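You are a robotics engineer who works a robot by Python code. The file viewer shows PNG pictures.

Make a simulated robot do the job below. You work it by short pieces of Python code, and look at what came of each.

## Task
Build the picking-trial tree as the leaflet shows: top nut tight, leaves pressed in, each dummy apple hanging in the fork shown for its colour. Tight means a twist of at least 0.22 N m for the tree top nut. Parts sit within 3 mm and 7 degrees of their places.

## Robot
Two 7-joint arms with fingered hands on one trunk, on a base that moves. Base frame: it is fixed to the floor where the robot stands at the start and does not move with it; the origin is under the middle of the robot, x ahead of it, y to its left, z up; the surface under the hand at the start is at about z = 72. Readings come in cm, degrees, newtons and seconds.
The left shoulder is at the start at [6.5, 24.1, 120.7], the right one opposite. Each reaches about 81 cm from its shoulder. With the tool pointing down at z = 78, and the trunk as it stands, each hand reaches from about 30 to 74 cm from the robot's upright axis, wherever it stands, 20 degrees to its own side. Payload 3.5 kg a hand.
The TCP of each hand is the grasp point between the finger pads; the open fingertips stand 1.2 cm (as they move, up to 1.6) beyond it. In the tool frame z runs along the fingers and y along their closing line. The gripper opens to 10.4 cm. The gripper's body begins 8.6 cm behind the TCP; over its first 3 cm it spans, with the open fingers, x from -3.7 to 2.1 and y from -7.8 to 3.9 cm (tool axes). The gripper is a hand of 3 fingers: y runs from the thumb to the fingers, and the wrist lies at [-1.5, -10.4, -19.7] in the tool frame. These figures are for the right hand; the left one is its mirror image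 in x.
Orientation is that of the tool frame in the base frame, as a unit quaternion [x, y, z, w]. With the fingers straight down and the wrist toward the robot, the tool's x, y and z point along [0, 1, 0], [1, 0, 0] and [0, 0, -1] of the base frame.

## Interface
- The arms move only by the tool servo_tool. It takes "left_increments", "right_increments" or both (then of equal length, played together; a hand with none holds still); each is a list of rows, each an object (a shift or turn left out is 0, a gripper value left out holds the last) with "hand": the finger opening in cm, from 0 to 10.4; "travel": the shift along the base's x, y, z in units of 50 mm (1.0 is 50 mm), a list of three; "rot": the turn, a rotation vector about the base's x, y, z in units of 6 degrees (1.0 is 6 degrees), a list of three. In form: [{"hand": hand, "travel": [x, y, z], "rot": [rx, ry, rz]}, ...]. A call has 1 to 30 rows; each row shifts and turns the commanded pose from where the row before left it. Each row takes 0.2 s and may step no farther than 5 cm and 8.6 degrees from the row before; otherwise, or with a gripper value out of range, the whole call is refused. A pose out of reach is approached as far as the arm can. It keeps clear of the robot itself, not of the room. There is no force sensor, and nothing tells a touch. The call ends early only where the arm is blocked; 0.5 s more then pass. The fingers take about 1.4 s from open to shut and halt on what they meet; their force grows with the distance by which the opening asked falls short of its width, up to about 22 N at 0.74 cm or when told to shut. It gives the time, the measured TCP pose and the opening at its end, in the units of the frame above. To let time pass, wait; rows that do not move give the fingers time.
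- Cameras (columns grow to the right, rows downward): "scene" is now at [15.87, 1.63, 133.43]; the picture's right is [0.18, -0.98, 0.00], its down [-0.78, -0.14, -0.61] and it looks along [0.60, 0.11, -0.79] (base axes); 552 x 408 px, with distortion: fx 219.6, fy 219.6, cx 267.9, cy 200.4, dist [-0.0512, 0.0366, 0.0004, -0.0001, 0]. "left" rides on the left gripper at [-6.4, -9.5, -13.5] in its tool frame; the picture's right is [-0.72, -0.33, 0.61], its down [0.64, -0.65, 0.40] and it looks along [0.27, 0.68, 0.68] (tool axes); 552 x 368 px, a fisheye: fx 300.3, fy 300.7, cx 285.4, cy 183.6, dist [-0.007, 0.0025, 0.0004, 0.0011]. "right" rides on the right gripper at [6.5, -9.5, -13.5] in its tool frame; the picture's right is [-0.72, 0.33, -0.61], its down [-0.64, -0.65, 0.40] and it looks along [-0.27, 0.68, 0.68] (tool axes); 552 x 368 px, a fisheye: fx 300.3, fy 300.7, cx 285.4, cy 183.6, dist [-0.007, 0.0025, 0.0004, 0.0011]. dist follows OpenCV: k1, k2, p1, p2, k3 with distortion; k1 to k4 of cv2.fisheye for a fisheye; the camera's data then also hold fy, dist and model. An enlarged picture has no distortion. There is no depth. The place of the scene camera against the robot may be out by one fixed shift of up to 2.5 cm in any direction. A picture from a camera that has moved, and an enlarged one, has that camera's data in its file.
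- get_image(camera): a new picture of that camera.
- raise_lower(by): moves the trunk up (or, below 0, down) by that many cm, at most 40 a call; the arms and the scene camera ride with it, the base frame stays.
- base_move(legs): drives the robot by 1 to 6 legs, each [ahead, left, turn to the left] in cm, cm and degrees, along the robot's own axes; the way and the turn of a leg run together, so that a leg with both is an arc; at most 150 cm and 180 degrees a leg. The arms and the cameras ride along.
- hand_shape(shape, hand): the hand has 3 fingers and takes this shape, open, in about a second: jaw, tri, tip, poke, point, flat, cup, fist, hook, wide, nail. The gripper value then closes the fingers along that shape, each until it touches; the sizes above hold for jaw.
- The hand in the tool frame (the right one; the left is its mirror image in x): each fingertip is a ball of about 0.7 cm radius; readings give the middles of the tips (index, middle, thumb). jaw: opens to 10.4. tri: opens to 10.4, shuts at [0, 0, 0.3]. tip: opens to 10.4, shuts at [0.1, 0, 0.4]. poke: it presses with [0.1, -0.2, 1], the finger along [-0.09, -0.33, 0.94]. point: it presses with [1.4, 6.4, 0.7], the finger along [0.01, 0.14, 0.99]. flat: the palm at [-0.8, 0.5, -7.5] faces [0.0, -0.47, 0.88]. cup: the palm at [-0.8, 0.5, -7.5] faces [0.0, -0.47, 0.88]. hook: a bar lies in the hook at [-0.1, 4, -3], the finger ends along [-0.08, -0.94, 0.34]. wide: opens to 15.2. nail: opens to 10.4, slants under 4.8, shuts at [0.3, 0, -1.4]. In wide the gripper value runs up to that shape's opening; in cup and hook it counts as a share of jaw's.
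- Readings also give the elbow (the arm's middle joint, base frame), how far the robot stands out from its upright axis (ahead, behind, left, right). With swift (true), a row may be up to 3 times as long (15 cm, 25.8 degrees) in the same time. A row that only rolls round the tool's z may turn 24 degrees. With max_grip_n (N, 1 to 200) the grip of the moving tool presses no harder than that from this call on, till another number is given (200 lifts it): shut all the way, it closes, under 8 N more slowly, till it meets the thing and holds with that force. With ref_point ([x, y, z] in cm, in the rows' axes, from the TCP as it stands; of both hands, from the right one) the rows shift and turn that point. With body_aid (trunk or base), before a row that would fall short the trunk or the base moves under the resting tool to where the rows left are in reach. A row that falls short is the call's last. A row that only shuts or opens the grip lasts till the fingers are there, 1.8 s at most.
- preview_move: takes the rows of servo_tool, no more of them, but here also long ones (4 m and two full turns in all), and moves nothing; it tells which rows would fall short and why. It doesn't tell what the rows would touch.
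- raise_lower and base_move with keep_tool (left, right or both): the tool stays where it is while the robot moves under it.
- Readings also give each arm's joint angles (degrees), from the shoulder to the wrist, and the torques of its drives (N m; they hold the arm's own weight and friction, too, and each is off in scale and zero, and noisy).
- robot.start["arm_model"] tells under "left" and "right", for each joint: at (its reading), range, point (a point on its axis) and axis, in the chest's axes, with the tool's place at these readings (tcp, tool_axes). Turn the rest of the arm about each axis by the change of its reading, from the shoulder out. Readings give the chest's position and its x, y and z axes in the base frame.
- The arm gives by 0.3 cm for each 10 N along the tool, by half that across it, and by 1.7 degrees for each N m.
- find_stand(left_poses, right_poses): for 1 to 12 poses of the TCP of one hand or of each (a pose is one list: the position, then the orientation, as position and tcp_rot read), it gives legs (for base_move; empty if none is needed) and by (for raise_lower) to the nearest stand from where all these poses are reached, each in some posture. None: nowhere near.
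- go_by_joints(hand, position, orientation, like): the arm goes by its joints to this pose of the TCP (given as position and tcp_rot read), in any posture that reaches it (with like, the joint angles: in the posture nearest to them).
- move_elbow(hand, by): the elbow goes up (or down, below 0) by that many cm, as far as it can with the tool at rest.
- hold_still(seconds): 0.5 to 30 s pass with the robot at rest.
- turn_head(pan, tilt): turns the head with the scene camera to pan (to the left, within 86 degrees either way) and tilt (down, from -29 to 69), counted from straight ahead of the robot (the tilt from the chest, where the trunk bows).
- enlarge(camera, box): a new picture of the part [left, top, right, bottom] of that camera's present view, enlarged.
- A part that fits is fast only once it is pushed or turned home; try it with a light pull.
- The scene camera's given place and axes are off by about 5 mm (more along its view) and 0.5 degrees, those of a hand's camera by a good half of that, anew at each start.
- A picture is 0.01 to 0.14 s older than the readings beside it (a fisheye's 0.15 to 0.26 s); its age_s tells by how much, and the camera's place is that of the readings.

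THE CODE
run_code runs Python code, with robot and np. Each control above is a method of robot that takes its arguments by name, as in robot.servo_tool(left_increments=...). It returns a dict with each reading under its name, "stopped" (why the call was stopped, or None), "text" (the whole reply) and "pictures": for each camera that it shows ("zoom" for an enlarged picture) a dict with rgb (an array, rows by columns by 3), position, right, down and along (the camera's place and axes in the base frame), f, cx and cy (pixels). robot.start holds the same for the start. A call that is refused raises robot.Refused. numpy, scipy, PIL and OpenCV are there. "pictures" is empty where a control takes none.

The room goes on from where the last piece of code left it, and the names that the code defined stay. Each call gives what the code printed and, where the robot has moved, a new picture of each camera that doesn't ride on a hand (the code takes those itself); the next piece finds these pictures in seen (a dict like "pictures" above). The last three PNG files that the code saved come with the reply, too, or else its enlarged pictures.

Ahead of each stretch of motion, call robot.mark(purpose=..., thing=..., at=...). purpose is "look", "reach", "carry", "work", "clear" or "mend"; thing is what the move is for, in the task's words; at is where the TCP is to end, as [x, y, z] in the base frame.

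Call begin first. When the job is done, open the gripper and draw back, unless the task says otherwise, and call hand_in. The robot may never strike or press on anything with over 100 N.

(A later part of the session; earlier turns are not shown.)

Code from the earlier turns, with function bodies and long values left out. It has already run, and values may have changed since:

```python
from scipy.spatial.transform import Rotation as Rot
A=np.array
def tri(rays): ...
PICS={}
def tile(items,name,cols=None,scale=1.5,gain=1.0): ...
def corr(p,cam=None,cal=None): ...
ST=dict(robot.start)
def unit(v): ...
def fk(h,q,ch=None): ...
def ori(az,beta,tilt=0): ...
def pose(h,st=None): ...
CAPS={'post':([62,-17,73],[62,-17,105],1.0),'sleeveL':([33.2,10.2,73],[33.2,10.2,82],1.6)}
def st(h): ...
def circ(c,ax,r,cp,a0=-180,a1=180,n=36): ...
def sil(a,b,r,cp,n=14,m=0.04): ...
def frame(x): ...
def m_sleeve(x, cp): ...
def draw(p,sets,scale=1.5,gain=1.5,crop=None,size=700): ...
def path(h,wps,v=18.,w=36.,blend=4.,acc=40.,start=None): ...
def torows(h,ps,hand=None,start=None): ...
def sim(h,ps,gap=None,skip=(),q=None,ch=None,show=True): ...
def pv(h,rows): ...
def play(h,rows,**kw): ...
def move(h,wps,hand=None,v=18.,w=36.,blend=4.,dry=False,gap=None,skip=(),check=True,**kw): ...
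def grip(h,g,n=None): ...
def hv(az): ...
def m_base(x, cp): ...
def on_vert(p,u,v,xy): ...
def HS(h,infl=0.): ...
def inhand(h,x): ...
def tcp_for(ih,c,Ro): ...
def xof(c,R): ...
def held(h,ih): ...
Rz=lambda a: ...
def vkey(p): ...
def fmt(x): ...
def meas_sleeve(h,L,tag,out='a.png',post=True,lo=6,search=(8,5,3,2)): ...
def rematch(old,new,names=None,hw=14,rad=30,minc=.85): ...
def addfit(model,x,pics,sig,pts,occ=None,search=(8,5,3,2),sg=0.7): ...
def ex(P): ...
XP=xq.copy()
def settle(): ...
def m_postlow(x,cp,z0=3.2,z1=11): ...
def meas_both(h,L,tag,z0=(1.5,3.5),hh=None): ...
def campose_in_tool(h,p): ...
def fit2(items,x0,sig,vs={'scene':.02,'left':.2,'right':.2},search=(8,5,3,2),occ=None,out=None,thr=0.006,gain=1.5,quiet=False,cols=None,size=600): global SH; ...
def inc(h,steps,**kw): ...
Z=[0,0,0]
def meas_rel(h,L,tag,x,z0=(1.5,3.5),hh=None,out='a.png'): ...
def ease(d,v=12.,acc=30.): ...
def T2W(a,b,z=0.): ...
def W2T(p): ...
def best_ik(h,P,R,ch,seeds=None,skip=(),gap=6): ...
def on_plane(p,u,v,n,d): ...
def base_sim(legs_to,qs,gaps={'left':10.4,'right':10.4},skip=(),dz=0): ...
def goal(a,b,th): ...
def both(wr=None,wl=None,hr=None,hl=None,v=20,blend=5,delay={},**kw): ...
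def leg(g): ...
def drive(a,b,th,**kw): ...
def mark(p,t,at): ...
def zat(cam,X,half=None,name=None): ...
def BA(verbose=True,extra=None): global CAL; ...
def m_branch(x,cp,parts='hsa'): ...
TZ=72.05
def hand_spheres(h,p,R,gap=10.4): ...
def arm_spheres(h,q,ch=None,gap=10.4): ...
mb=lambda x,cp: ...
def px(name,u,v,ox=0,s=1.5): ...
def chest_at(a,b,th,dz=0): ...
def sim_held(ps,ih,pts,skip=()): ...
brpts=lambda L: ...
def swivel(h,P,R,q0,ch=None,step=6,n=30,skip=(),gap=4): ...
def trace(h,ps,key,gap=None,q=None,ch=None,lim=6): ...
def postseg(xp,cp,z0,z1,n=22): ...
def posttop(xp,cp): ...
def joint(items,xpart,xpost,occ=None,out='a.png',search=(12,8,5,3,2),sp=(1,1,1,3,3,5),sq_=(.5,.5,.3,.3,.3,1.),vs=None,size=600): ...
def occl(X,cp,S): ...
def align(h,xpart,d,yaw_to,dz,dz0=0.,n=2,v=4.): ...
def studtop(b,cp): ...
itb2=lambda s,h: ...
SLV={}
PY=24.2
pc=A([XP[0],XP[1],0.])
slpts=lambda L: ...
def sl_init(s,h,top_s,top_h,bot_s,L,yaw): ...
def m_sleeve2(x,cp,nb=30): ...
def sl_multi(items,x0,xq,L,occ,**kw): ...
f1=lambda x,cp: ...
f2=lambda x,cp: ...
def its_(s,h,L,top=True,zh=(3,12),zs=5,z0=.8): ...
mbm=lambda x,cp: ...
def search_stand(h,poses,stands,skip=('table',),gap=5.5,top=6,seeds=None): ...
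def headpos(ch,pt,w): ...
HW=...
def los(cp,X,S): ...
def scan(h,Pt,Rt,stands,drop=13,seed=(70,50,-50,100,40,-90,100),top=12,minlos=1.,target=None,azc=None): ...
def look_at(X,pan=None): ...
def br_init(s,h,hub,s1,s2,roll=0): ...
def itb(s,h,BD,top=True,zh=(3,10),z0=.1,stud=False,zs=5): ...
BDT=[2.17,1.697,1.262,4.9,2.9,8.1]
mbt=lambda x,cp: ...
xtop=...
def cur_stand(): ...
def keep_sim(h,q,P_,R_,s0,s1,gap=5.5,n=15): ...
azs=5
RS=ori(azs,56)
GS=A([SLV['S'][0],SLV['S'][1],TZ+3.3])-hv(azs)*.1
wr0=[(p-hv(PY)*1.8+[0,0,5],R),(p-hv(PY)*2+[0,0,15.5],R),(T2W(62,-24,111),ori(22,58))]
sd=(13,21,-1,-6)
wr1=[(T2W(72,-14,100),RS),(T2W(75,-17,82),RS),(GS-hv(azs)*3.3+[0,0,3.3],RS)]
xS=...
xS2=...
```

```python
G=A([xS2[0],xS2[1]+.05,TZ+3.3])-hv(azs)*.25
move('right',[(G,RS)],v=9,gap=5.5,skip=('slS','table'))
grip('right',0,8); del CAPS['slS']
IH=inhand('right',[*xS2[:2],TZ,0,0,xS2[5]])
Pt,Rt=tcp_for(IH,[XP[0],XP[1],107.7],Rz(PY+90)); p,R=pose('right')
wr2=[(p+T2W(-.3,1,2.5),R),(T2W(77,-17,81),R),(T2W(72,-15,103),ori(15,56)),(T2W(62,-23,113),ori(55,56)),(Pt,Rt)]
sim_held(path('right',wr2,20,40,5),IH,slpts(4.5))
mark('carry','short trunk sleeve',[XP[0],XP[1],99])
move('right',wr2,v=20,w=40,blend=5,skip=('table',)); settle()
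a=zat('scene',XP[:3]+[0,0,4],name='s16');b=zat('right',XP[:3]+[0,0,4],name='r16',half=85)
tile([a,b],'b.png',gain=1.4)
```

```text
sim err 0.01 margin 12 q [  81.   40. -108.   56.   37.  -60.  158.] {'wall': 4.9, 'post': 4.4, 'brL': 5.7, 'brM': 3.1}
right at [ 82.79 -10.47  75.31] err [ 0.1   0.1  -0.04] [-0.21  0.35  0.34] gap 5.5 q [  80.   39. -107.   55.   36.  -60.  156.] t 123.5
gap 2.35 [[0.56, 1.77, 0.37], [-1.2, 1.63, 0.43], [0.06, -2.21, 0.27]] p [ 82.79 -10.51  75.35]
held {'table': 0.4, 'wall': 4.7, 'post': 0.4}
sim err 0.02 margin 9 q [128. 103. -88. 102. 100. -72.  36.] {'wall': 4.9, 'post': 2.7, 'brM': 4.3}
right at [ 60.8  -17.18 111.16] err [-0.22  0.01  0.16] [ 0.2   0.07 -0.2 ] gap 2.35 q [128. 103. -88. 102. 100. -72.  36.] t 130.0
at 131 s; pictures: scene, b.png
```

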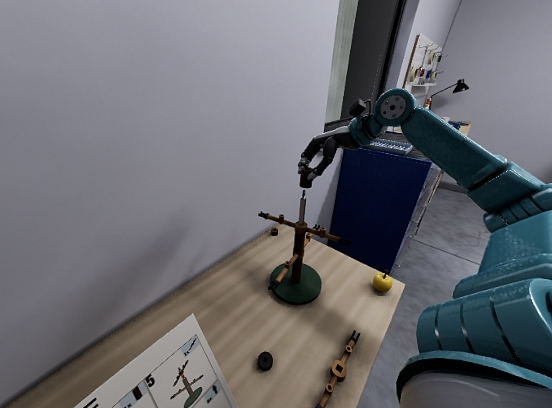

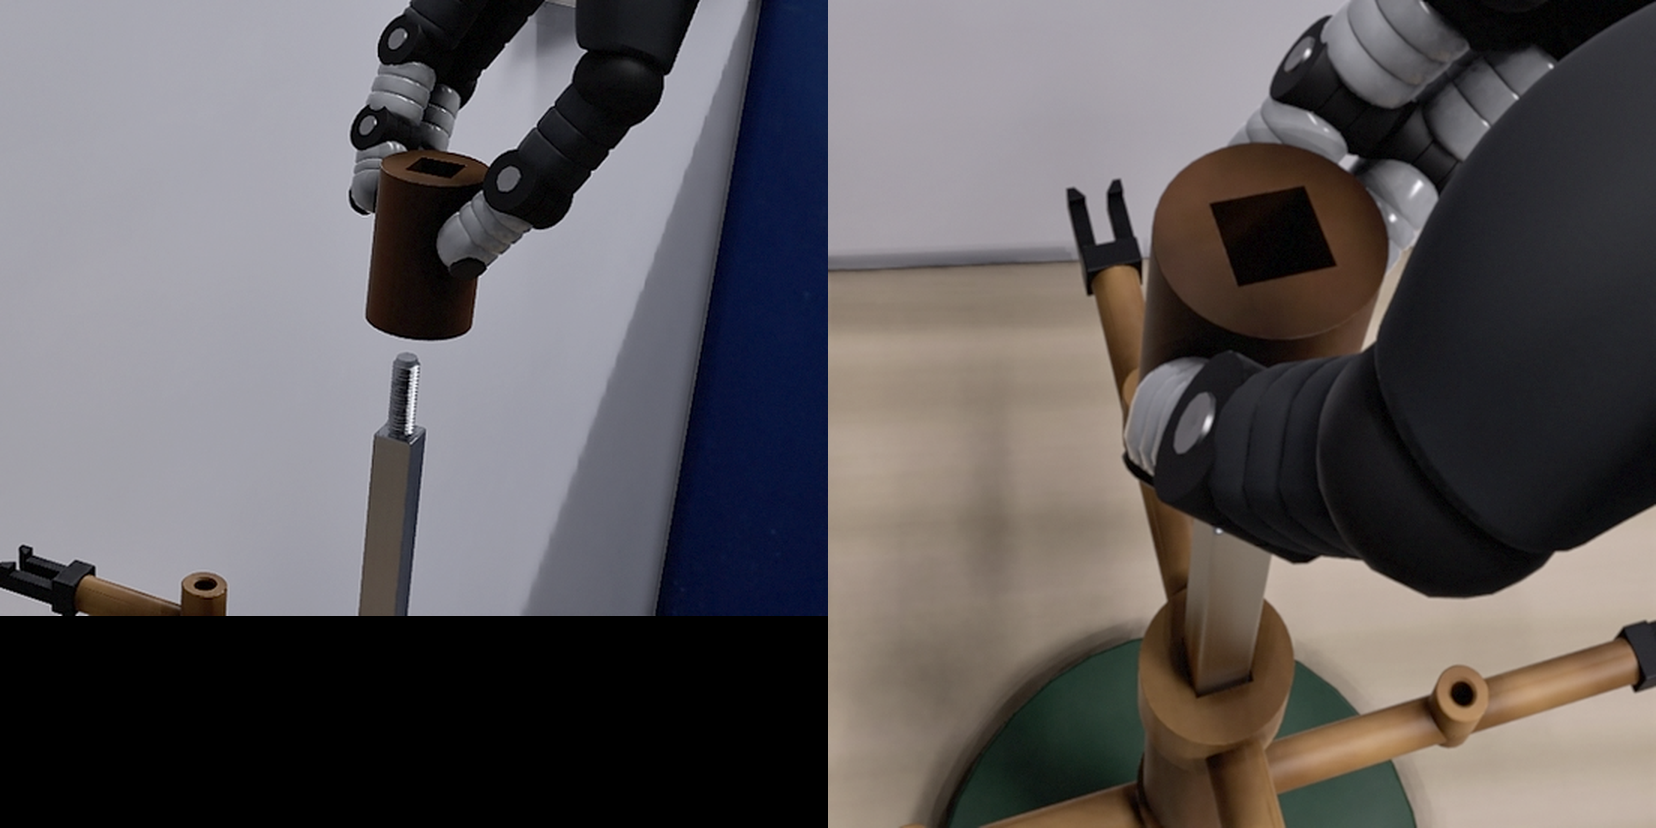

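```python
x0=sl_init('s16','r16',(435,168),(1274,236),(419,323),4.5,PY+90); print(fmt(x0),fmt(held('right',IH)))
c,R_=frame(x0); top=c+R_[:,2]*4.5; Rn=Rot.from_rotvec(np.radians([2.5,-1.,0])).as_matrix()@Rz(PY+90)
t_=on_vert(corr(PICS['s16']),400/1.5,433/1.5,XP)
xs,xq,d=joint(its_('s16','r16',4.5,zh=(.8,8),zs=6),xof(top-Rn[:,2]*4.5,Rn),[*t_,0,0,PY],occ=HS('right',-.3),sq_=(.5,.5,.3,.3,.3,.3),size=700,sp=(1,1,1,5,5,5))
```

```text
[60.79, -17.06, 107.86, 0.43, -0.45, 114.2] [60.93, -17.06, 107.86, 0.18, 0.09, 113.93]
fit [60.746, -16.918, 107.836, 2.011, 0.319, 114.134, 61.229, -17.102, 103.953, -0.181, -0.306, 23.71]
  sd [0.036, 0.03, 0.036, 0.105, 0.152, 0.596, 0.038, 0.032, 0.041, 0.131, 0.163, 0.251] inl ['199/214', '109/140'] {'right': [0.01, -0.01, -0.0], 'scene': [-0.16, 0.19, 0.03]}
OFFSET part-post [-0.46  0.17  3.88] tilt [2.19 0.62] yaw 0.42
at 131 s; pictures: a.png
```

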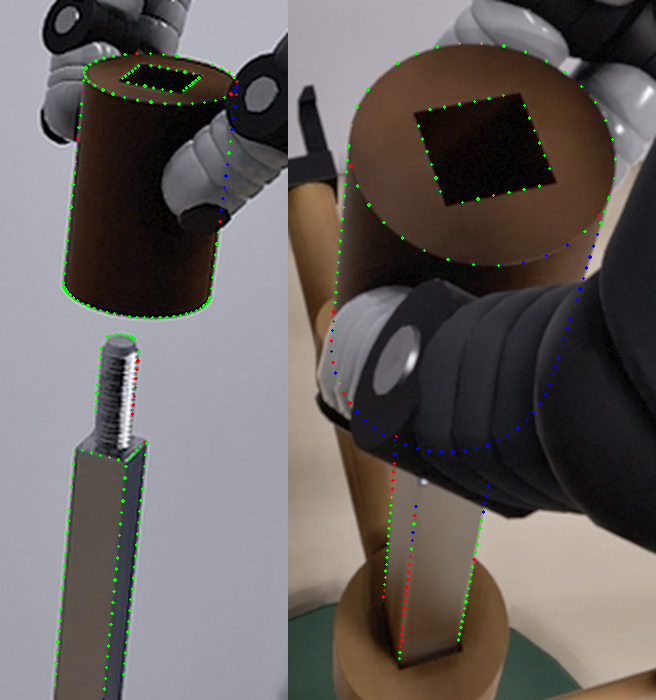

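```python
x0=align('right',xs,d,PY+90,-(d[2]-.4),dz0=-.7,n=3); settle()
zat('scene',XP[:3]+[0,0,1],name='s16');zat('right',XP[:3]+[0,0,1.5],name='r16',half=75)
def hubtop(b,cp,dz,r=1.697): c,R=frame(b); return [circ(c-R[:,2]*dz,R[:,2],r,cp,-110,110,26)]
def its2(s,h,L,dzh,z0=.8,zh=1.5,rr=1.697):
    return [(s,lambda a,b,cp:m_sleeve2([*a,L,1.492,1.265],cp)+postseg(b,cp,z0,dzh-.6)+hubtop(b,cp,dzh,rr)),(h,lambda a,b,cp:m_sleeve2([*a,L,1.492,1.265],cp)+postseg(b,cp,zh,dzh-.3)[:2])]
xs,xq,d=joint(its2('s16','r16',4.5,8.3),x0,xq,occ=HS('right',-.3),sq_=(.5,.5,.1,.3,.3,.3),size=800)
```

```text
right at [ 61.25 -17.03 107.62] gap 2.27 tq [3.35, -4.61, 6.53, 0.4, 0.15, 0.98, 0.09]
fit [61.186, -16.838, 104.413, 1.053, -0.685, 115.14, 61.22, -17.057, 104.115, -0.248, -0.224, 23.423]
  sd [0.034, 0.03, 0.032, 0.087, 0.129, 0.552, 0.039, 0.034, 0.039, 0.168, 0.188, 0.257] inl ['199/208', '100/113'] {'right': [0.01, -0.01, -0.02], 'scene': [-0.15, 0.24, 0.15]}
OFFSET part-post [-0.03  0.22  0.3 ] tilt [ 1.3  -0.46] yaw 1.72
at 133 s; pictures: scene, a.png
```

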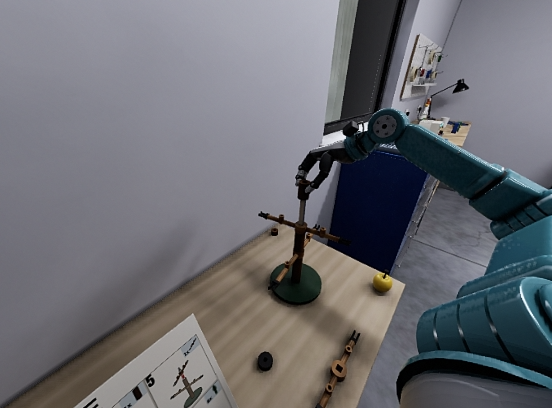

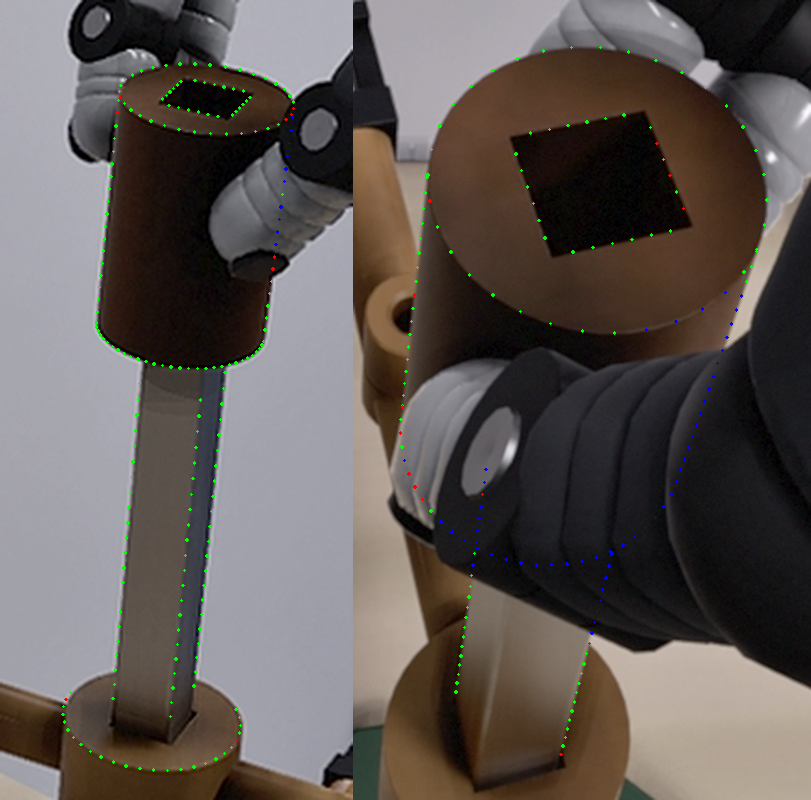

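```python
xs_=xs.copy(); xs_[3:5]-=xq[3:5]*.5
x0=align('right',xs_,d*.9,PY+90,0,dz0=0); settle()
zat('scene',XP[:3]+[0,0,1],name='s16');zat('right',XP[:3]+[0,0,1.5],name='r16',half=75)
xs,xq,d=joint(its2('s16','r16',4.5,8.3),x0,[*xq[:3],0,0,PY],occ=HS('right',-.3),sq_=(.5,.5,.1,.2,.2,.3),size=700)
```

```text
right at [ 61.39 -17.27 107.64] gap 2.27 tq [3.17, -4.53, 6.46, 0.67, 0.11, 0.86, 0.07]
fit [61.329, -17.202, 104.318, -0.683, -0.33, 113.934, 61.282, -17.217, 104.07, -0.029, 0.035, 23.83]
  sd [0.034, 0.03, 0.032, 0.094, 0.135, 0.54, 0.036, 0.032, 0.039, 0.115, 0.143, 0.261] inl ['198/207', '101/116'] {'right': [0.0, -0.0, 0.0], 'scene': [-0.08, 0.06, 0.06]}
OFFSET part-post [0.05 0.01 0.25] tilt [-0.65 -0.37] yaw 0.1
at 134 s; pictures: scene, a.png
```

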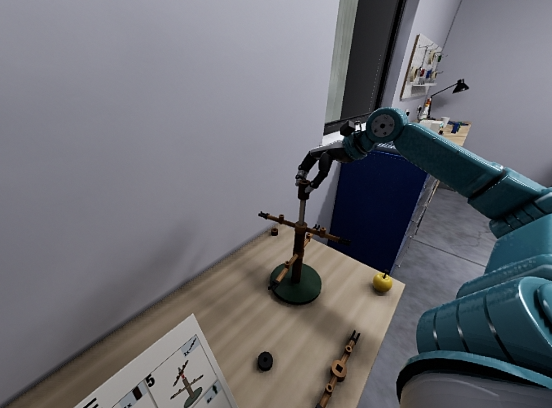

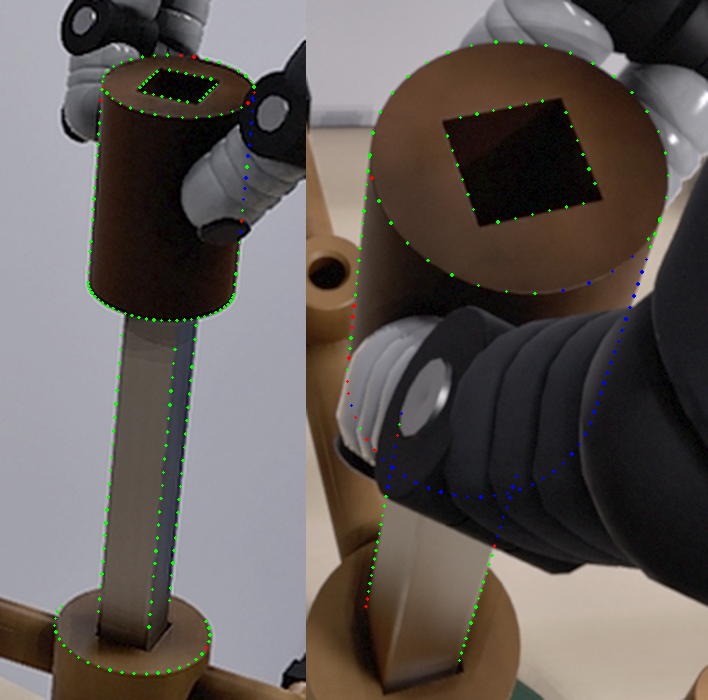

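```python
inc('right',[([-.04,-.02,-.1],Z,1),([0,0,-1.0],Z,4)]); settle()
zat('scene',XP[:3]+[0,0,0],name='s16');zat('right',XP[:3]+[0,0,1],name='r16',half=75)
xs,xq,d=joint(its2('s16','r16',4.5,8.3,z0=1.8,zh=2.5),[xq[0],xq[1],xs[2]-1.05,0,0,PY+90],xq,occ=HS('right',-.3),sq_=(.5,.5,.1,.2,.2,.3),size=500)
if d[2]<-.6 and np.linalg.norm(d[:2])<.12 and np.linalg.norm(xs[3:5])<2.5:
    inc('right',ease([0,0,-(8.3+d[2])],8),max_grip_n=5)
    a=zat('scene',[XP[0],XP[1],97],name='s7');tile([a],'b.png',gain=1.4,scale=1.2)
```

```text
right at [ 61.32 -17.4  106.54] gap 2.37 tq [3.06, -5.13, 6.63, 0.52, 0.0, 1.02, 0.05]
fit [61.15, -17.141, 103.294, -0.727, 1.024, 112.931, 61.183, -17.091, 104.096, -0.103, 0.037, 23.55]
  sd [0.034, 0.03, 0.032, 0.102, 0.132, 0.595, 0.037, 0.032, 0.038, 0.117, 0.147, 0.257] inl ['202/209', '103/116'] {'right': [0.01, -0.01, -0.01], 'scene': [-0.18, 0.19, 0.08]}
OFFSET part-post [-0.03 -0.05 -0.8 ] tilt [-0.62  0.99] yaw -0.62
right at [ 61.27 -17.29  99.04] gap 2.12 tq [1.23, -3.71, 5.25, 0.42, 0.02, 0.4, -0.03]
at 138 s; pictures: scene, a.png, b.png
```

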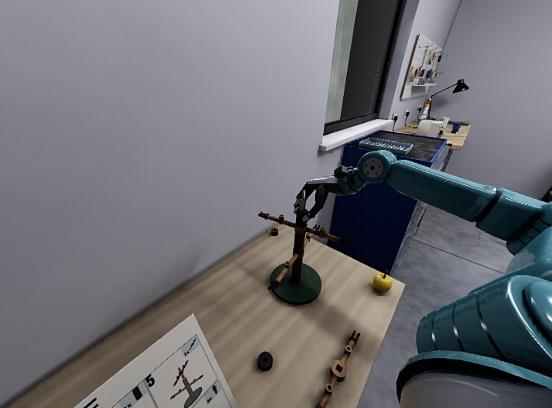

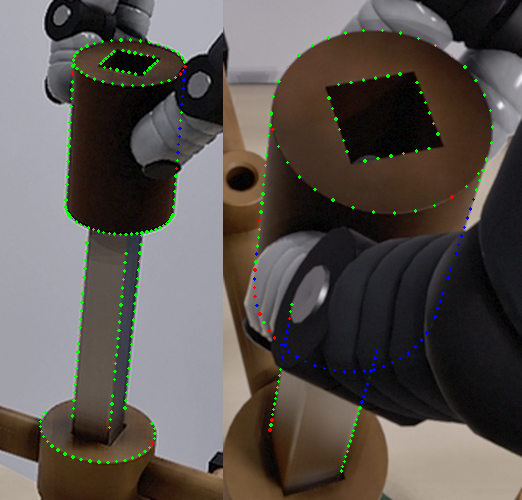

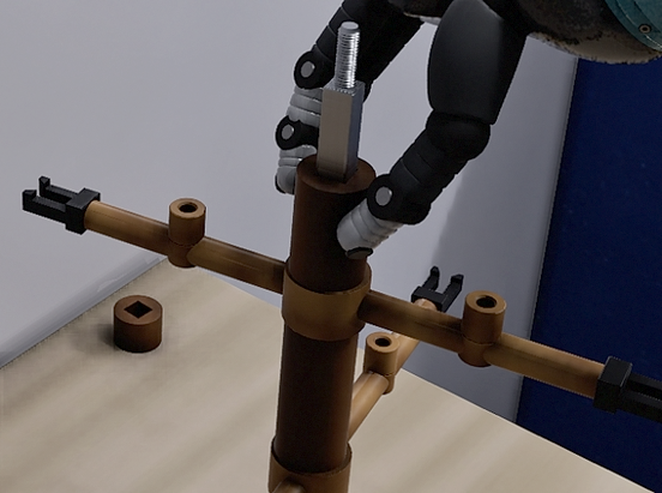

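```python
CAPS['slM']=(pc+[0,0,74],pc+[0,0,99],1.7)
p,R=pose('right'); aze=xtop[5]
for b in(58,66):
    RE=ori(aze,b); GE=A([xtop[0],xtop[1],TZ+1.88])-hv(aze)*.2
    wr=[(p-hv(76)*4+[0,0,5],R),([50,-22,105],ori(88,58)),([39,-13,92],RE),(GE+[0,0,8],RE),(GE,RE)]
    move('right',wr,v=20,blend=5,gap=5.5,dry=True,skip=('table',))
    Pp=A([XP[0],XP[1],109.5]); wr2=wr+[(GE+[0,0,10],RE),([42,-10,106],ori(106,b)),([54,-15,112],ori(112,b)),(Pp,ori(114.2,b))]
    move('right',wr2,v=30,w=50,blend=3,gap=5.5,dry=True,skip=('table',))
```

```text
sim err 0.02 margin 0 q [ 124.  146. -145.  117.  103.  -43.  -35.] {'post': 1.4, 'slM': 0.7, 'brM': 2.4}
PREVIEW 17 every row is in reach
sim err 0.01 margin 0 q [ 99.  88. -66.  72. 125. -88. -12.] {'post': 1.4, 'slM': 0.7, 'brM': 2.4}
PREVIEW 23 every row is in reach
sim err 0.01 margin 0 q [ 119.  145. -146.  123.   92.  -35.  -27.] {'post': 1.4, 'slM': 0.7, 'brM': 2.4}
PREVIEW 17 every row is in reach
sim err 0.02 margin 0 q [ 93.  89. -58.  78. 118. -86. -11.] {'post': 1.4, 'slM': 0.7, 'brM': 2.4}
PREVIEW 23 every row is in reach
at 138 s; pictures: scene
```

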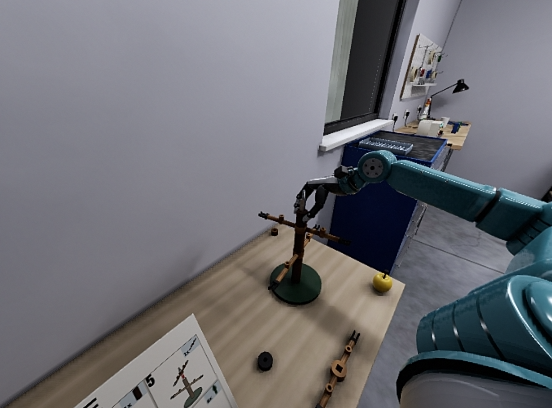

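```python
RE=ori(aze,62)
mark('clear','short trunk sleeve',[50,-22,105]); grip('right',5.5)
mark('reach','top branch',GE)
wr=[(p-hv(76)*4+[0,0,5],R),([50,-22,105],ori(88,58)),([39,-13,92],RE),(GE+[0,0,8],RE),(GE+[0,0,3.8],RE)]
move('right',wr,v=20,blend=5,gap=5.5,skip=('table',)); settle()
zat('right',GE,name='r17',half=120)
mbt=lambda x,cp:m_branch([*x[:6],*BDT],cp,'hsb')
xt2=fit2([('r17',mbt)],xtop,[1,1,.1,0,0,3],occ=HS('right',-.2),out='a.png',vs={'right':.01},search=(14,8,5,3,2),size=700); print('moved',xt2[:3]-xtop[:3])
```

```text
gap 5.26 [[0.71, 3.5, 0.37], [-1.1, 3.44, 0.33], [-0.01, -3.51, 0.31]] p [ 61.31 -17.32  99.  ]
sim err 0.02 margin 0 q [ 116.  146. -139.  126.   99.  -41.  -27.] {'post': 1.4, 'slM': 0.7, 'brM': 2.4}
right at [36.14 -7.63 77.74] err [0.07 0.02 0.01] [0.26 0.12 0.15] gap 5.26 q [ 106.  136. -140.  126.  110.  -28.  -33.] t 143.0
fit [36.035, -7.477, 72.162, 0.0, 0.0, 103.107]
  sd [0.026, 0.019, 0.048, 0.134] inl ['55/60'] {'right': [-0.0, 0.0, -0.0]}
moved [ 0.02 -0.02  0.08]
at 143 s; pictures: scene, a.png
```

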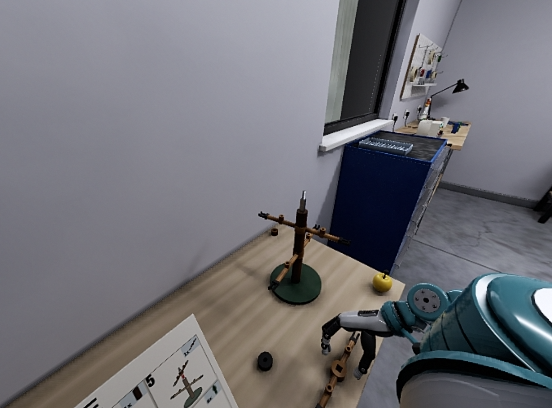

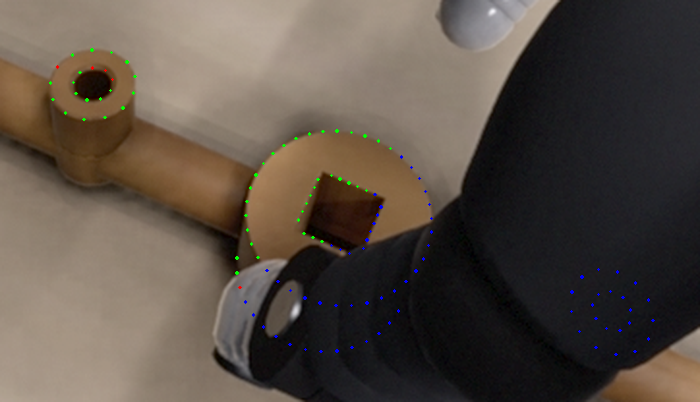

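```python
G=A([xt2[0],xt2[1],TZ+1.9])-hv(aze)*.2
move('right',[(G,RE)],v=8,gap=5.3,skip=('table',))
grip('right',0,10)
IH=inhand('right',[*xt2[:2],TZ+.05,0,0,xt2[5]])
Pt,Rt=tcp_for(IH,[XP[0]+.05,XP[1]-.05,108.],Rz(PY+90)); p,R=pose('right')
wr2=[(p+[0,0,10],R),([43,-9,106],ori(106,62)),([54,-15,112],ori(112,62)),(Pt+[-1,.3,1.2],Rt),(Pt,Rt)]
sim_held(path('right',wr2,20,40,5),IH,brpts(10.8))
mark('carry','top branch',[XP[0],XP[1],102])
move('right',wr2,v=20,w=40,blend=5,skip=('table',)); settle()
a=zat('scene',XP[:3]+[0,0,3],name='s18');b=zat('right',XP[:3]+[0,0,4],name='r18',half=100)
tile([a,b],'b.png',gain=1.4); print(fmt(held('right',IH)))
```

```text
sim err 0.02 margin 0 q [ 119.  144. -146.  120.  100.  -36.  -32.] {}
right at [36.19 -7.51 73.88] err [ 0.11  0.16 -0.07] [-0.26  0.1  -0.01] gap 5.26 q [ 120.  144. -146.  120.   98.  -37.  -31.] t 144.7
gap 2.74 [[0.64, 1.89, 0.41], [-1.01, 2.0, 0.39], [-0.02, -2.18, 0.27]] p [36.16 -7.51 73.88]
held {'table': 0.8, 'post': 1.0, 'brM': 5.3}
sim err 0.01 margin 2 q [ 97.  88. -63.  74. 121. -87. -12.] {'post': 2.0}
right at [ 61.23 -17.45 109.83] err [-0.1  -0.31  0.05] [-0.11 -0.08 -0.19] gap 2.65 q [ 77.  88. -42.  75. 120. -88. -11.] t 150.2
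[61.06, -17.42, 108.06, -0.11, -0.05, 113.86]
at 151 s; pictures: scene, b.png
```

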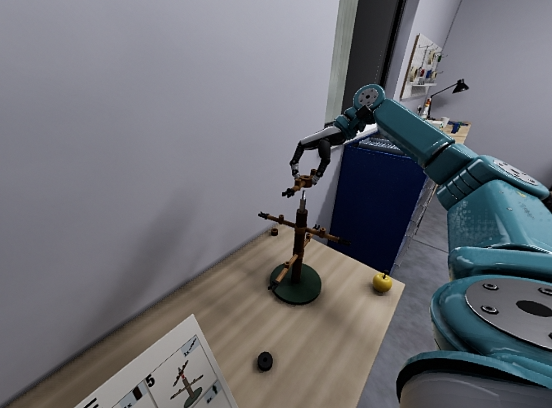

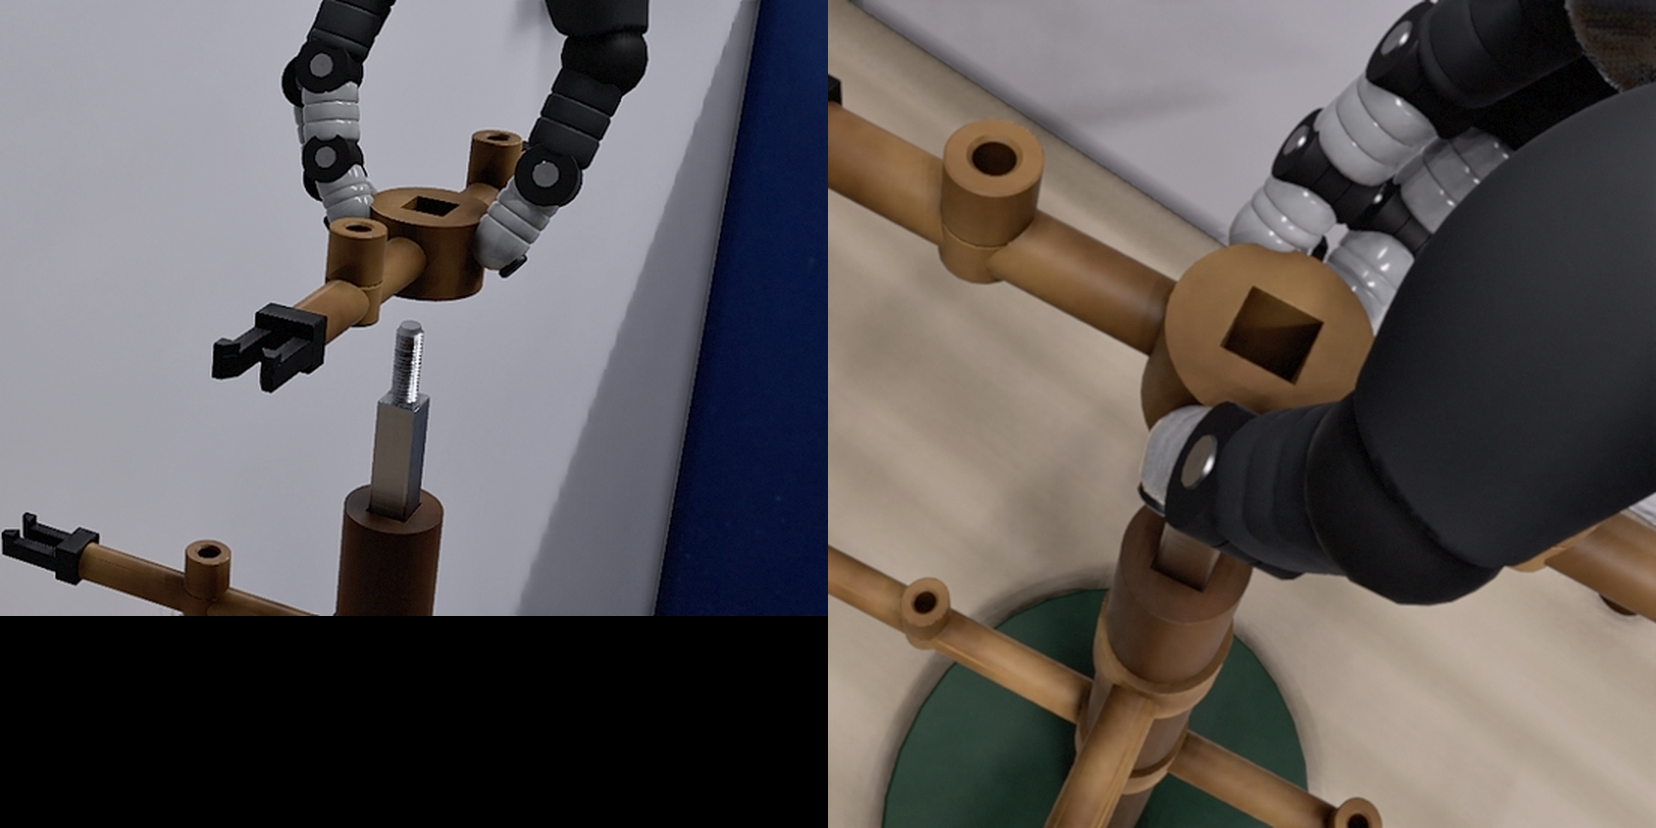

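```python
h_,e1=tri([px('s18',434,206),px('r18',1272,334,828)]); s_,e2=tri([px('s18',358,229),px('r18',994,158,828)]); print(h_,e1,s_,e2)
e=unit(s_-[0,0,.73]-h_); z=unit(A([0,0,1.])-e*e[2]); x0=xof(h_-z*2.17,np.stack([e,np.cross(z,e),z],1)); print(fmt(x0))
t_=on_vert(corr(PICS['s18']),404/1.5,400/1.5,XP); print(t_)
def sleevetop(b,cp,dz,L=4.): 
    c,R=frame(b); z=R[:,2]; t=c-z*dz; return [circ(t,z,1.492,cp,-120,120,26)]+sil(t-z*L,t,1.492,cp,10)
def itb3(s,h,top=True,stud=False,z0=.1):
    ex_=lambda b,cp:(studtop(b,cp) if stud else [])
    return [(s,lambda a,b,cp:m_branch([*a,*BDT],cp,'hsb')+postseg(b,cp,z0,3.4,12)+(posttop(b,cp) if top else [])+ex_(b,cp)+sleevetop(b,cp,3.82)),(h,lambda a,b,cp:m_branch([*a,*BDT],cp,'hs')+postseg(b,cp,1.5,3.6,8)[:2]+ex_(b,cp)+sleevetop(b,cp,3.82))]
xb,xq,d=joint(itb3('s18','r18'),x0,[*t_,0,0,PY],occ=HS('right',-.3),sq_=(.5,.5,.3,.3,.3,.3),size=750,sp=(1,1,1,5,5,5),search=(8,5,3,2))
```

```text
[ 60.84 -17.3  110.2 ] [0.03948530635387497, 0.03948530635389976] [ 59.05 -12.68 111.28] [0.054718448477665785, 0.05471844847767744]
[60.79, -17.16, 108.04, 3.79, 1.47, 111.16]
[ 61.14 -17.09 104.04]
fit [60.74, -17.186, 108.027, 3.464, 2.384, 111.728, 60.924, -17.075, 104.172, 0.004, -0.15, 24.148]
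  sd [0.034, 0.031, 0.036, 0.136, 0.223, 0.114, 0.033, 0.032, 0.042, 0.12, 0.129, 0.277] inl ['187/239', '104/131'] {'right': [0.01, -0.0, -0.0], 'scene': [-0.25, 0.02, 0.04]}
OFFSET part-post [-0.17 -0.11  3.85] tilt [3.46 2.53] yaw -2.42
at 151 s; pictures: a.png
```

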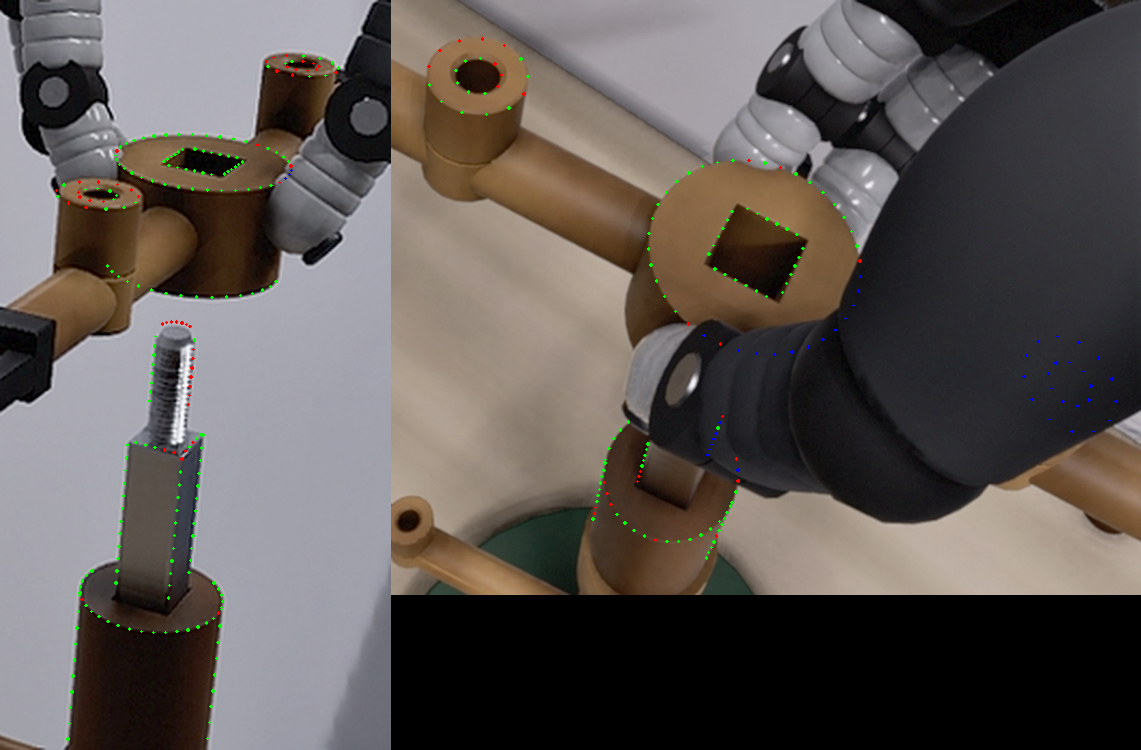

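```python
x0=align('right',xb,d,PY+90,-(d[2]-.3),dz0=-.9,n=3); settle()
def itb3(s,h,top=True,stud=False,z0=.1,dz=3.72):
    ex_=lambda b,cp:(studtop(b,cp) if stud else [])
    return [(s,lambda a,b,cp:m_branch([*a,*BDT],cp,'hsb')+postseg(b,cp,z0,3.3,12)+(posttop(b,cp) if top else [])+ex_(b,cp)+sleevetop(b,cp,dz)),(h,lambda a,b,cp:m_branch([*a,*BDT],cp,'hs')+ex_(b,cp)+sleevetop(b,cp,dz))]
zat('scene',XP[:3]+[0,0,0],name='s18');zat('right',XP[:3]+[0,0,1],name='r18',half=95)
xq[2]-=.1
xb,xq,d=joint(itb3('s18','r18',False,True,1.),x0,xq,occ=HS('right',-.3),sq_=(.5,.5,.1,.3,.3,.3),size=700)
```

```text
right at [ 61.33 -17.11 106.29] gap 2.57 tq [5.8, 7.12, 6.02, 0.38, 0.69, 0.64, 0.0]
fit [61.208, -17.113, 104.569, 0.702, -0.112, 114.926, 61.146, -17.157, 104.119, 0.145, 0.022, 24.05]
  sd [0.033, 0.031, 0.033, 0.158, 0.227, 0.101, 0.032, 0.03, 0.035, 0.057, 0.081, 0.279] inl ['188/220', '108/128'] {'right': [-0.0, 0.0, -0.01], 'scene': [-0.01, -0.09, 0.04]}
OFFSET part-post [0.06 0.04 0.45] tilt [ 0.56 -0.13] yaw 0.88
at 153 s; pictures: scene, a.png
```

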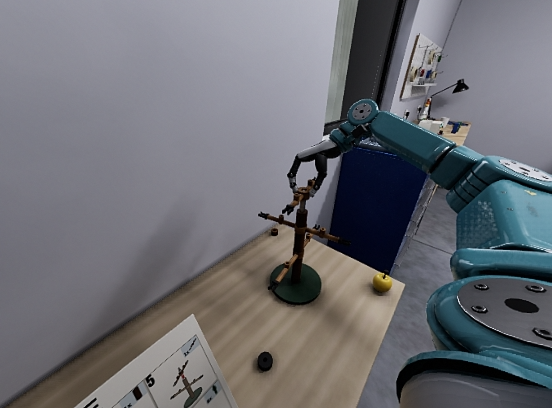

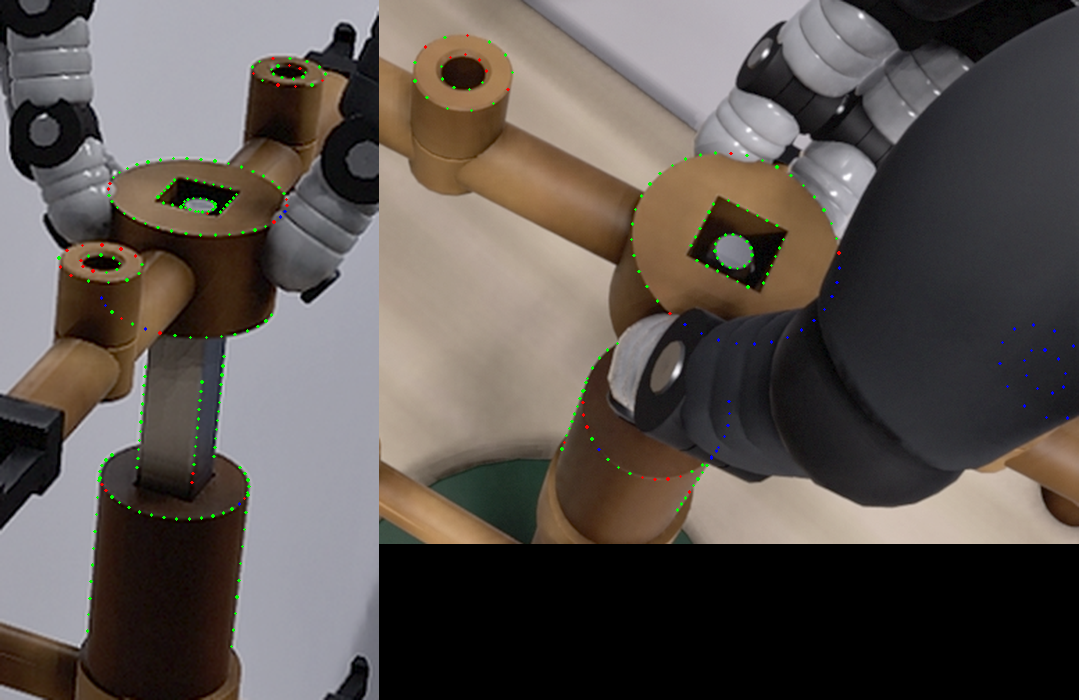

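```python
inc('right',[([-d[0],-d[1],-.05],[0,0,-.7],1),([0,0,-1.15],Z,4)]); settle()
zat('scene',XP[:3]+[0,0,0],name='s18');zat('right',XP[:3]+[0,0,.5],name='r18',half=95)
xb,xq,d=joint(itb3('s18','r18',False,True,2.),[xq[0],xq[1],xb[2]-1.15,0,0,PY+90],xq,occ=HS('right',-.3),sq_=(.5,.5,.1,.3,.3,.3),size=500)
if d[2]<-.5 and np.linalg.norm(d[:2])<.12 and np.linalg.norm(xb[3:5])<2.5:
    inc('right',ease([0,0,-(3.72+d[2])],5),max_grip_n=5)
    a=zat('scene',[XP[0],XP[1],100],name='s7');tile([a],'b.png',gain=1.4,scale=1.2)
```

```text
right at [ 61.23 -17.25 105.13] gap 2.56 tq [5.38, 6.17, 6.39, 0.16, 0.35, 0.82, -0.05]
fit [61.085, -17.183, 103.272, 1.709, 0.548, 114.653, 61.066, -17.165, 104.006, 0.237, 0.158, 23.95]
  sd [0.034, 0.031, 0.033, 0.16, 0.239, 0.099, 0.033, 0.031, 0.035, 0.066, 0.089, 0.28] inl ['186/223', '93/117'] {'right': [0.01, 0.0, 0.01], 'scene': [-0.15, -0.02, -0.04]}
OFFSET part-post [ 0.02 -0.02 -0.73] tilt [1.47 0.39] yaw 0.7
right at [ 61.2  -17.13 102.09] gap 2.56 tq [4.71, 6.89, 5.52, -0.18, 0.1, 0.1, 0.02]
at 156 s; pictures: scene, a.png, b.png
```

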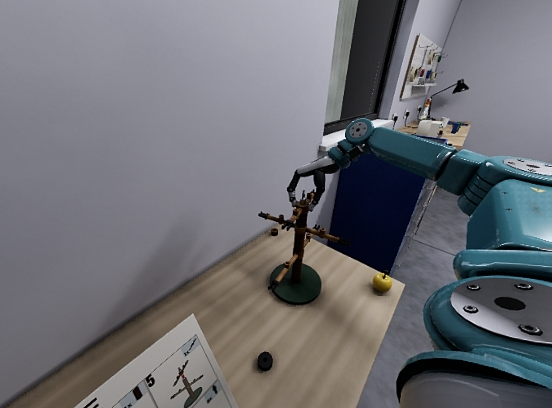

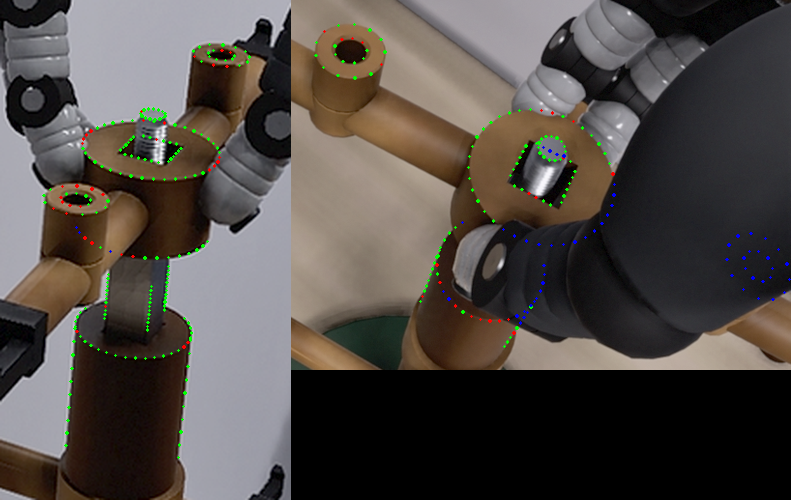

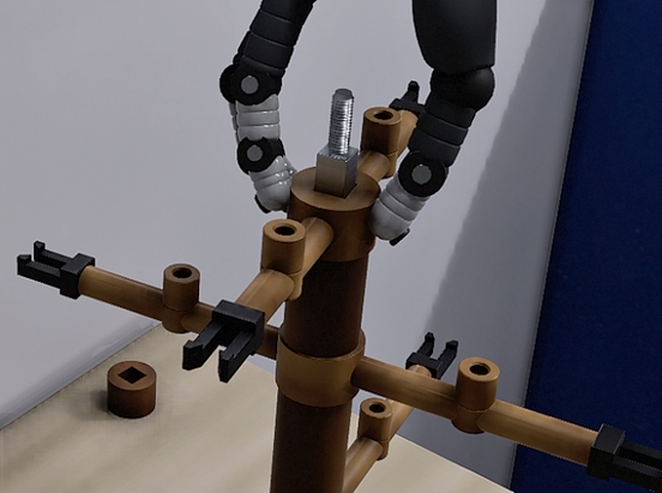

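```python
CAPS['slM']=(pc+[0,0,74],pc+[0,0,101],1.7)
CAPS['brT']=(pc+hv(PY+90)*10+[0,0,101.7],pc-hv(PY+90)*10+[0,0,101.7],1.4)
GT=A([SLV['T'][0],SLV['T'][1],TZ+1.8])
for az,b in((100,65),(115,70),(115,85),(130,80)):
    print('T',az,b); o=search_stand('right',[(GT,ori(az,b)),(A([XP[0],XP[1],109.5]),ori(az+16.5,b))],[(13,bb,th,dz) for bb in(-10,-18,-25) for th in(0,12,24) for dz in(-6,)],skip=('table','slT','post','brT'),top=3,seeds=([60,35,-60,70,80,-70,20],))
```

```text
T 100 65
2.5 (13, -10, 0, -6) [([53.0, 14.0, 23.0, 43.0, 32.0, -63.0, -26.0], [43.0, -43.0, 95.0], {'wall': 2.5, 'brL': 2.8, 'brM': 3.2}), ([118.0, 73.0, -83.0, 128.0, 99.0, -63.0, 53.0], [32.0, -62.0, 118.0], {})]
2.5 (13, -18, 0, -6) [([49.0, 1.0, 27.0, 57.0, 20.0, -66.0, -20.0], [42.0, -44.0, 93.0], {'wall': 2.5, 'brL': 2.6, 'brM': 5.2}), ([85.0, 49.0, -43.0, 130.0, 80.0, -86.0, 69.0], [42.0, -64.0, 111.0], {})]
2.5 (13, -25, 0, -6) [([48.0, -11.0, 33.0, 62.0, 8.0, -65.0, -19.0], [42.0, -45.0, 93.0], {'wall': 2.5, 'brL': 2.9, 'brM': 6.1}), ([88.0, 34.0, -49.0, 127.0, 72.0, -91.0, 78.0], [47.0, -65.0, 111.0], {})]
T 115 70
1.4 (13, -10, 0, -6) [([74.0, 13.0, 83.0, 18.0, -25.0, -62.0, -58.0], [47.0, -44.0, 102.0], {'wall': 1.4, 'brL': 6.1, 'brM': 6.4}), ([118.0, 70.0, -84.0, 122.0, 107.0, -65.0, 32.0], [34.0, -62.0, 119.0], {})]
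1.4 (13, -10, 12, -6) [([45.0, 24.0, 34.0, 50.0, 36.0, -76.0, -40.0], [46.0, -42.0, 94.0], {'wall': 1.4, 'brL': 2.2, 'brM': 1.5}), ([42.0, 96.0, -5.0, 130.0, 112.0, -66.0, 31.0], [33.0, -61.0, 118.0], {})]
1.4 (13, -10, 24, -6) [([23.0, 37.0, 38.0, 60.0, 55.0, -74.0, -33.0], [45.0, -44.0, 93.0], {'wall': 1.4, 'brL': 2.2, 'brM': 1.5}), ([143.0, 110.0, -90.0, 135.0, 110.0, -87.0, 33.0], [37.0, -58.0, 109.0], {})]
T 115 85
2.0 (13, -10, 0, -6) [([52.0, 13.0, 14.0, 50.0, 24.0, -65.0, -35.0], [43.0, -42.0, 95.0], {'wall': 2.0, 'brL': 2.4, 'brM': 2.2}), ([88.0, 57.0, -43.0, 127.0, 87.0, -92.0, 39.0], [40.0, -58.0, 113.0], {})]
2.0 (13, -10, 12, -6) [([33.0, 35.0, 5.0, 67.0, 46.0, -62.0, -20.0], [42.0, -47.0, 93.0], {'wall': 2.0, 'brL': 2.9, 'brM': 5.7}), ([125.0, 84.0, -80.0, 136.0, 98.0, -80.0, 39.0], [37.0, -60.0, 117.0], {})]
2.0 (13, -18, 0, -6) [([49.0, 0.0, 19.0, 59.0, 11.0, -67.0, -31.0], [42.0, -43.0, 93.0], {'wall': 2.0, 'brL': 2.0, 'brM': 4.2}), ([93.0, 41.0, -49.0, 126.0, 80.0, -97.0, 51.0], [46.0, -60.0, 113.0], {})]
T 130 80
1.3 (13, -10, 24, -6) [([29.0, 74.0, -41.0, 59.0, 125.0, -38.0, -47.0], [47.0, -53.0, 106.0], {'wall': 1.3, 'brL': 5.7}), ([144.0, 105.0, -91.0, 133.0, 112.0, -89.0, 19.0], [39.0, -58.0, 111.0], {})]
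1.3 (13, -18, 12, -6) [([51.0, 52.0, -49.0, 63.0, 88.0, -44.0, -21.0], [45.0, -59.0, 101.0], {'wall': 1.3, 'brL': 5.7}), ([123.0, 72.0, -84.0, 130.0, 104.0, -70.0, 34.0], [43.0, -65.0, 120.0], {})]
1.3 (13, -25, 12, -6) [([86.0, 51.0, -112.0, 69.0, 112.0, -19.0, -9.0], [50.0, -64.0, 108.0], {'wall': 1.3, 'brL': 5.7}), ([89.0, 48.0, -44.0, 129.0, 87.0, -92.0, 47.0], [52.0, -63.0, 112.0], {})]
at 156 s; pictures: none, as the robot has not moved
```

```python
p,R=pose('right'); azt=100; RT=ori(azt,76); GT=A([SLV['T'][0],SLV['T'][1],TZ+1.75])-hv(azt)*.05
wr0=[(p-hv(114)*.5+[0,0,9],R),(T2W(64,-22,113),ori(100,68))]
ps=path('right',wr0,20,36,4); qa,_,_=sim('right',ps,gap=5.); print(pv('right',torows('right',ps)))
for sd in((13,-16,0,-6),(13,-18,4,-6)):
    base_sim(goal(*sd[:3]),{'right':qa,'left':A(ST['left_joint angles'])},gaps={'right':5,'left':10.4})
    ch=chest_at(*sd); P0,R0_,_,_=fk('right',qa,ch)
    wr1=[(T2W(75,-52,95),RT),(GT+[0,0,9],RT),(GT,RT)]
    q,_,_=sim('right',path('right',wr1,20,36,5,start=(P0,R0_)),gap=4.8,q=qa,ch=ch,skip=('slT','table'))
    wr2=[(GT+[0,0,10],RT),(T2W(74,-46,100),RT),(T2W(64,-37,112),ori(110,76)),(A([XP[0],XP[1],109.5]),ori(116.5,76))]
    q2,_,_=sim('right',path('right',wr2,20,36,5,start=(GT,RT)),gap=2.5,q=q,ch=ch,skip=('slT','table'))
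    cp=headpos(ch,(-15,30),HW); print('    los',los(cp,XP[:3]+[0,0,2],arm_spheres('right',q2,ch,2.5)[28:]),W2T(cp))
```

```text
sim err 0.02 margin 27 q [ 85.  75. -39.  89.  95. -85.  21.] {'post': 1.3, 'slM': 1.0, 'brM': 4.9, 'brT': 1.0}
every row is in reach
right {'post': 6.4, 'slM': 10.1, 'brT': 9.2} tcp end (table) [ 64.4  -59.07 113.01] elbow [ 31.03 -68.8  114.52]
left {'leaflet': 10.8} tcp end (table) [ 53.97  13.75 110.02] elbow [ 36.08  34.04 110.38]
sim err 0.01 margin 31 q [ 60.  38. -59.  61.  60. -39.  25.] {'wall': 1.4}
sim err 0.01 margin 14 q [ 92.  48. -48. 130.  80. -94.  66.] {'wall': 1.4, 'post': 1.8, 'slM': 5.6, 'brT': 5.2}
    los 3.1 [ 33.13 -19.19 130.68]
right {'post': 6.7, 'slM': 10.4, 'brT': 9.6} tcp end (table) [ 67.28 -57.38 113.01] elbow [ 34.66 -69.41 114.52]
left {'leaflet': 10.8} tcp end (table) [ 51.79  14.54 110.02] elbow [ 32.54  33.53 110.38]
sim err 0.01 margin 31 q [ 57.  44. -60.  69.  55. -39.  35.] {'wall': 1.4}
sim err 0.01 margin 11 q [ 92.  50. -48. 133.  80. -96.  71.] {'wall': 1.4, 'post': 1.8, 'slM': 5.6, 'brT': 5.2}
    los 3.0 [ 33.3  -19.78 130.68]
at 156 s; pictures: scene
```

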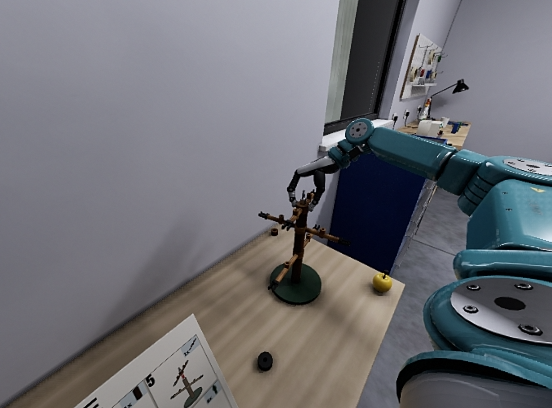

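```python
mark('clear','top branch',wr0[-1][0]); grip('right',5.)
move('right',wr0,v=20,blend=4,gap=5.)
mark('reach','very short trunk sleeve',GT)
drive(13,-16,0)
look_at([XP[0],XP[1],97]); settle()
a=zat('scene',GT,name='s19');b=zat('right',GT,name='r19',half=60)
tile([a,b],'b.png',gain=1.4)
```

```text
gap 4.75 [[0.58, 3.22, 0.41], [-1.03, 3.17, 0.35], [0.02, -3.31, 0.26]] p [ 61.17 -17.14 102.08]
sim err 0.02 margin 27 q [ 85.  75. -39.  89.  95. -85.  21.] {'post': 1.3, 'slM': 1.0, 'brM': 4.9, 'brT': 1.0}
right at [ 67.49  -8.08 112.98] err [ 0.31  0.06 -0.02] [ 0.32  0.18 -0.14] gap 4.75 q [ 84.  75. -38.  89.  94. -85.  22.] t 159.3
base [16.41, -12.24, 12.6] goal [16.06, -12.93, 12.06] table [ 13.49 -15.4 ] 0.5 chest [22.45, -10.96, 115.17] t 162.0
head [-20.0, 41.0]
at 164 s; pictures: scene, b.png
```

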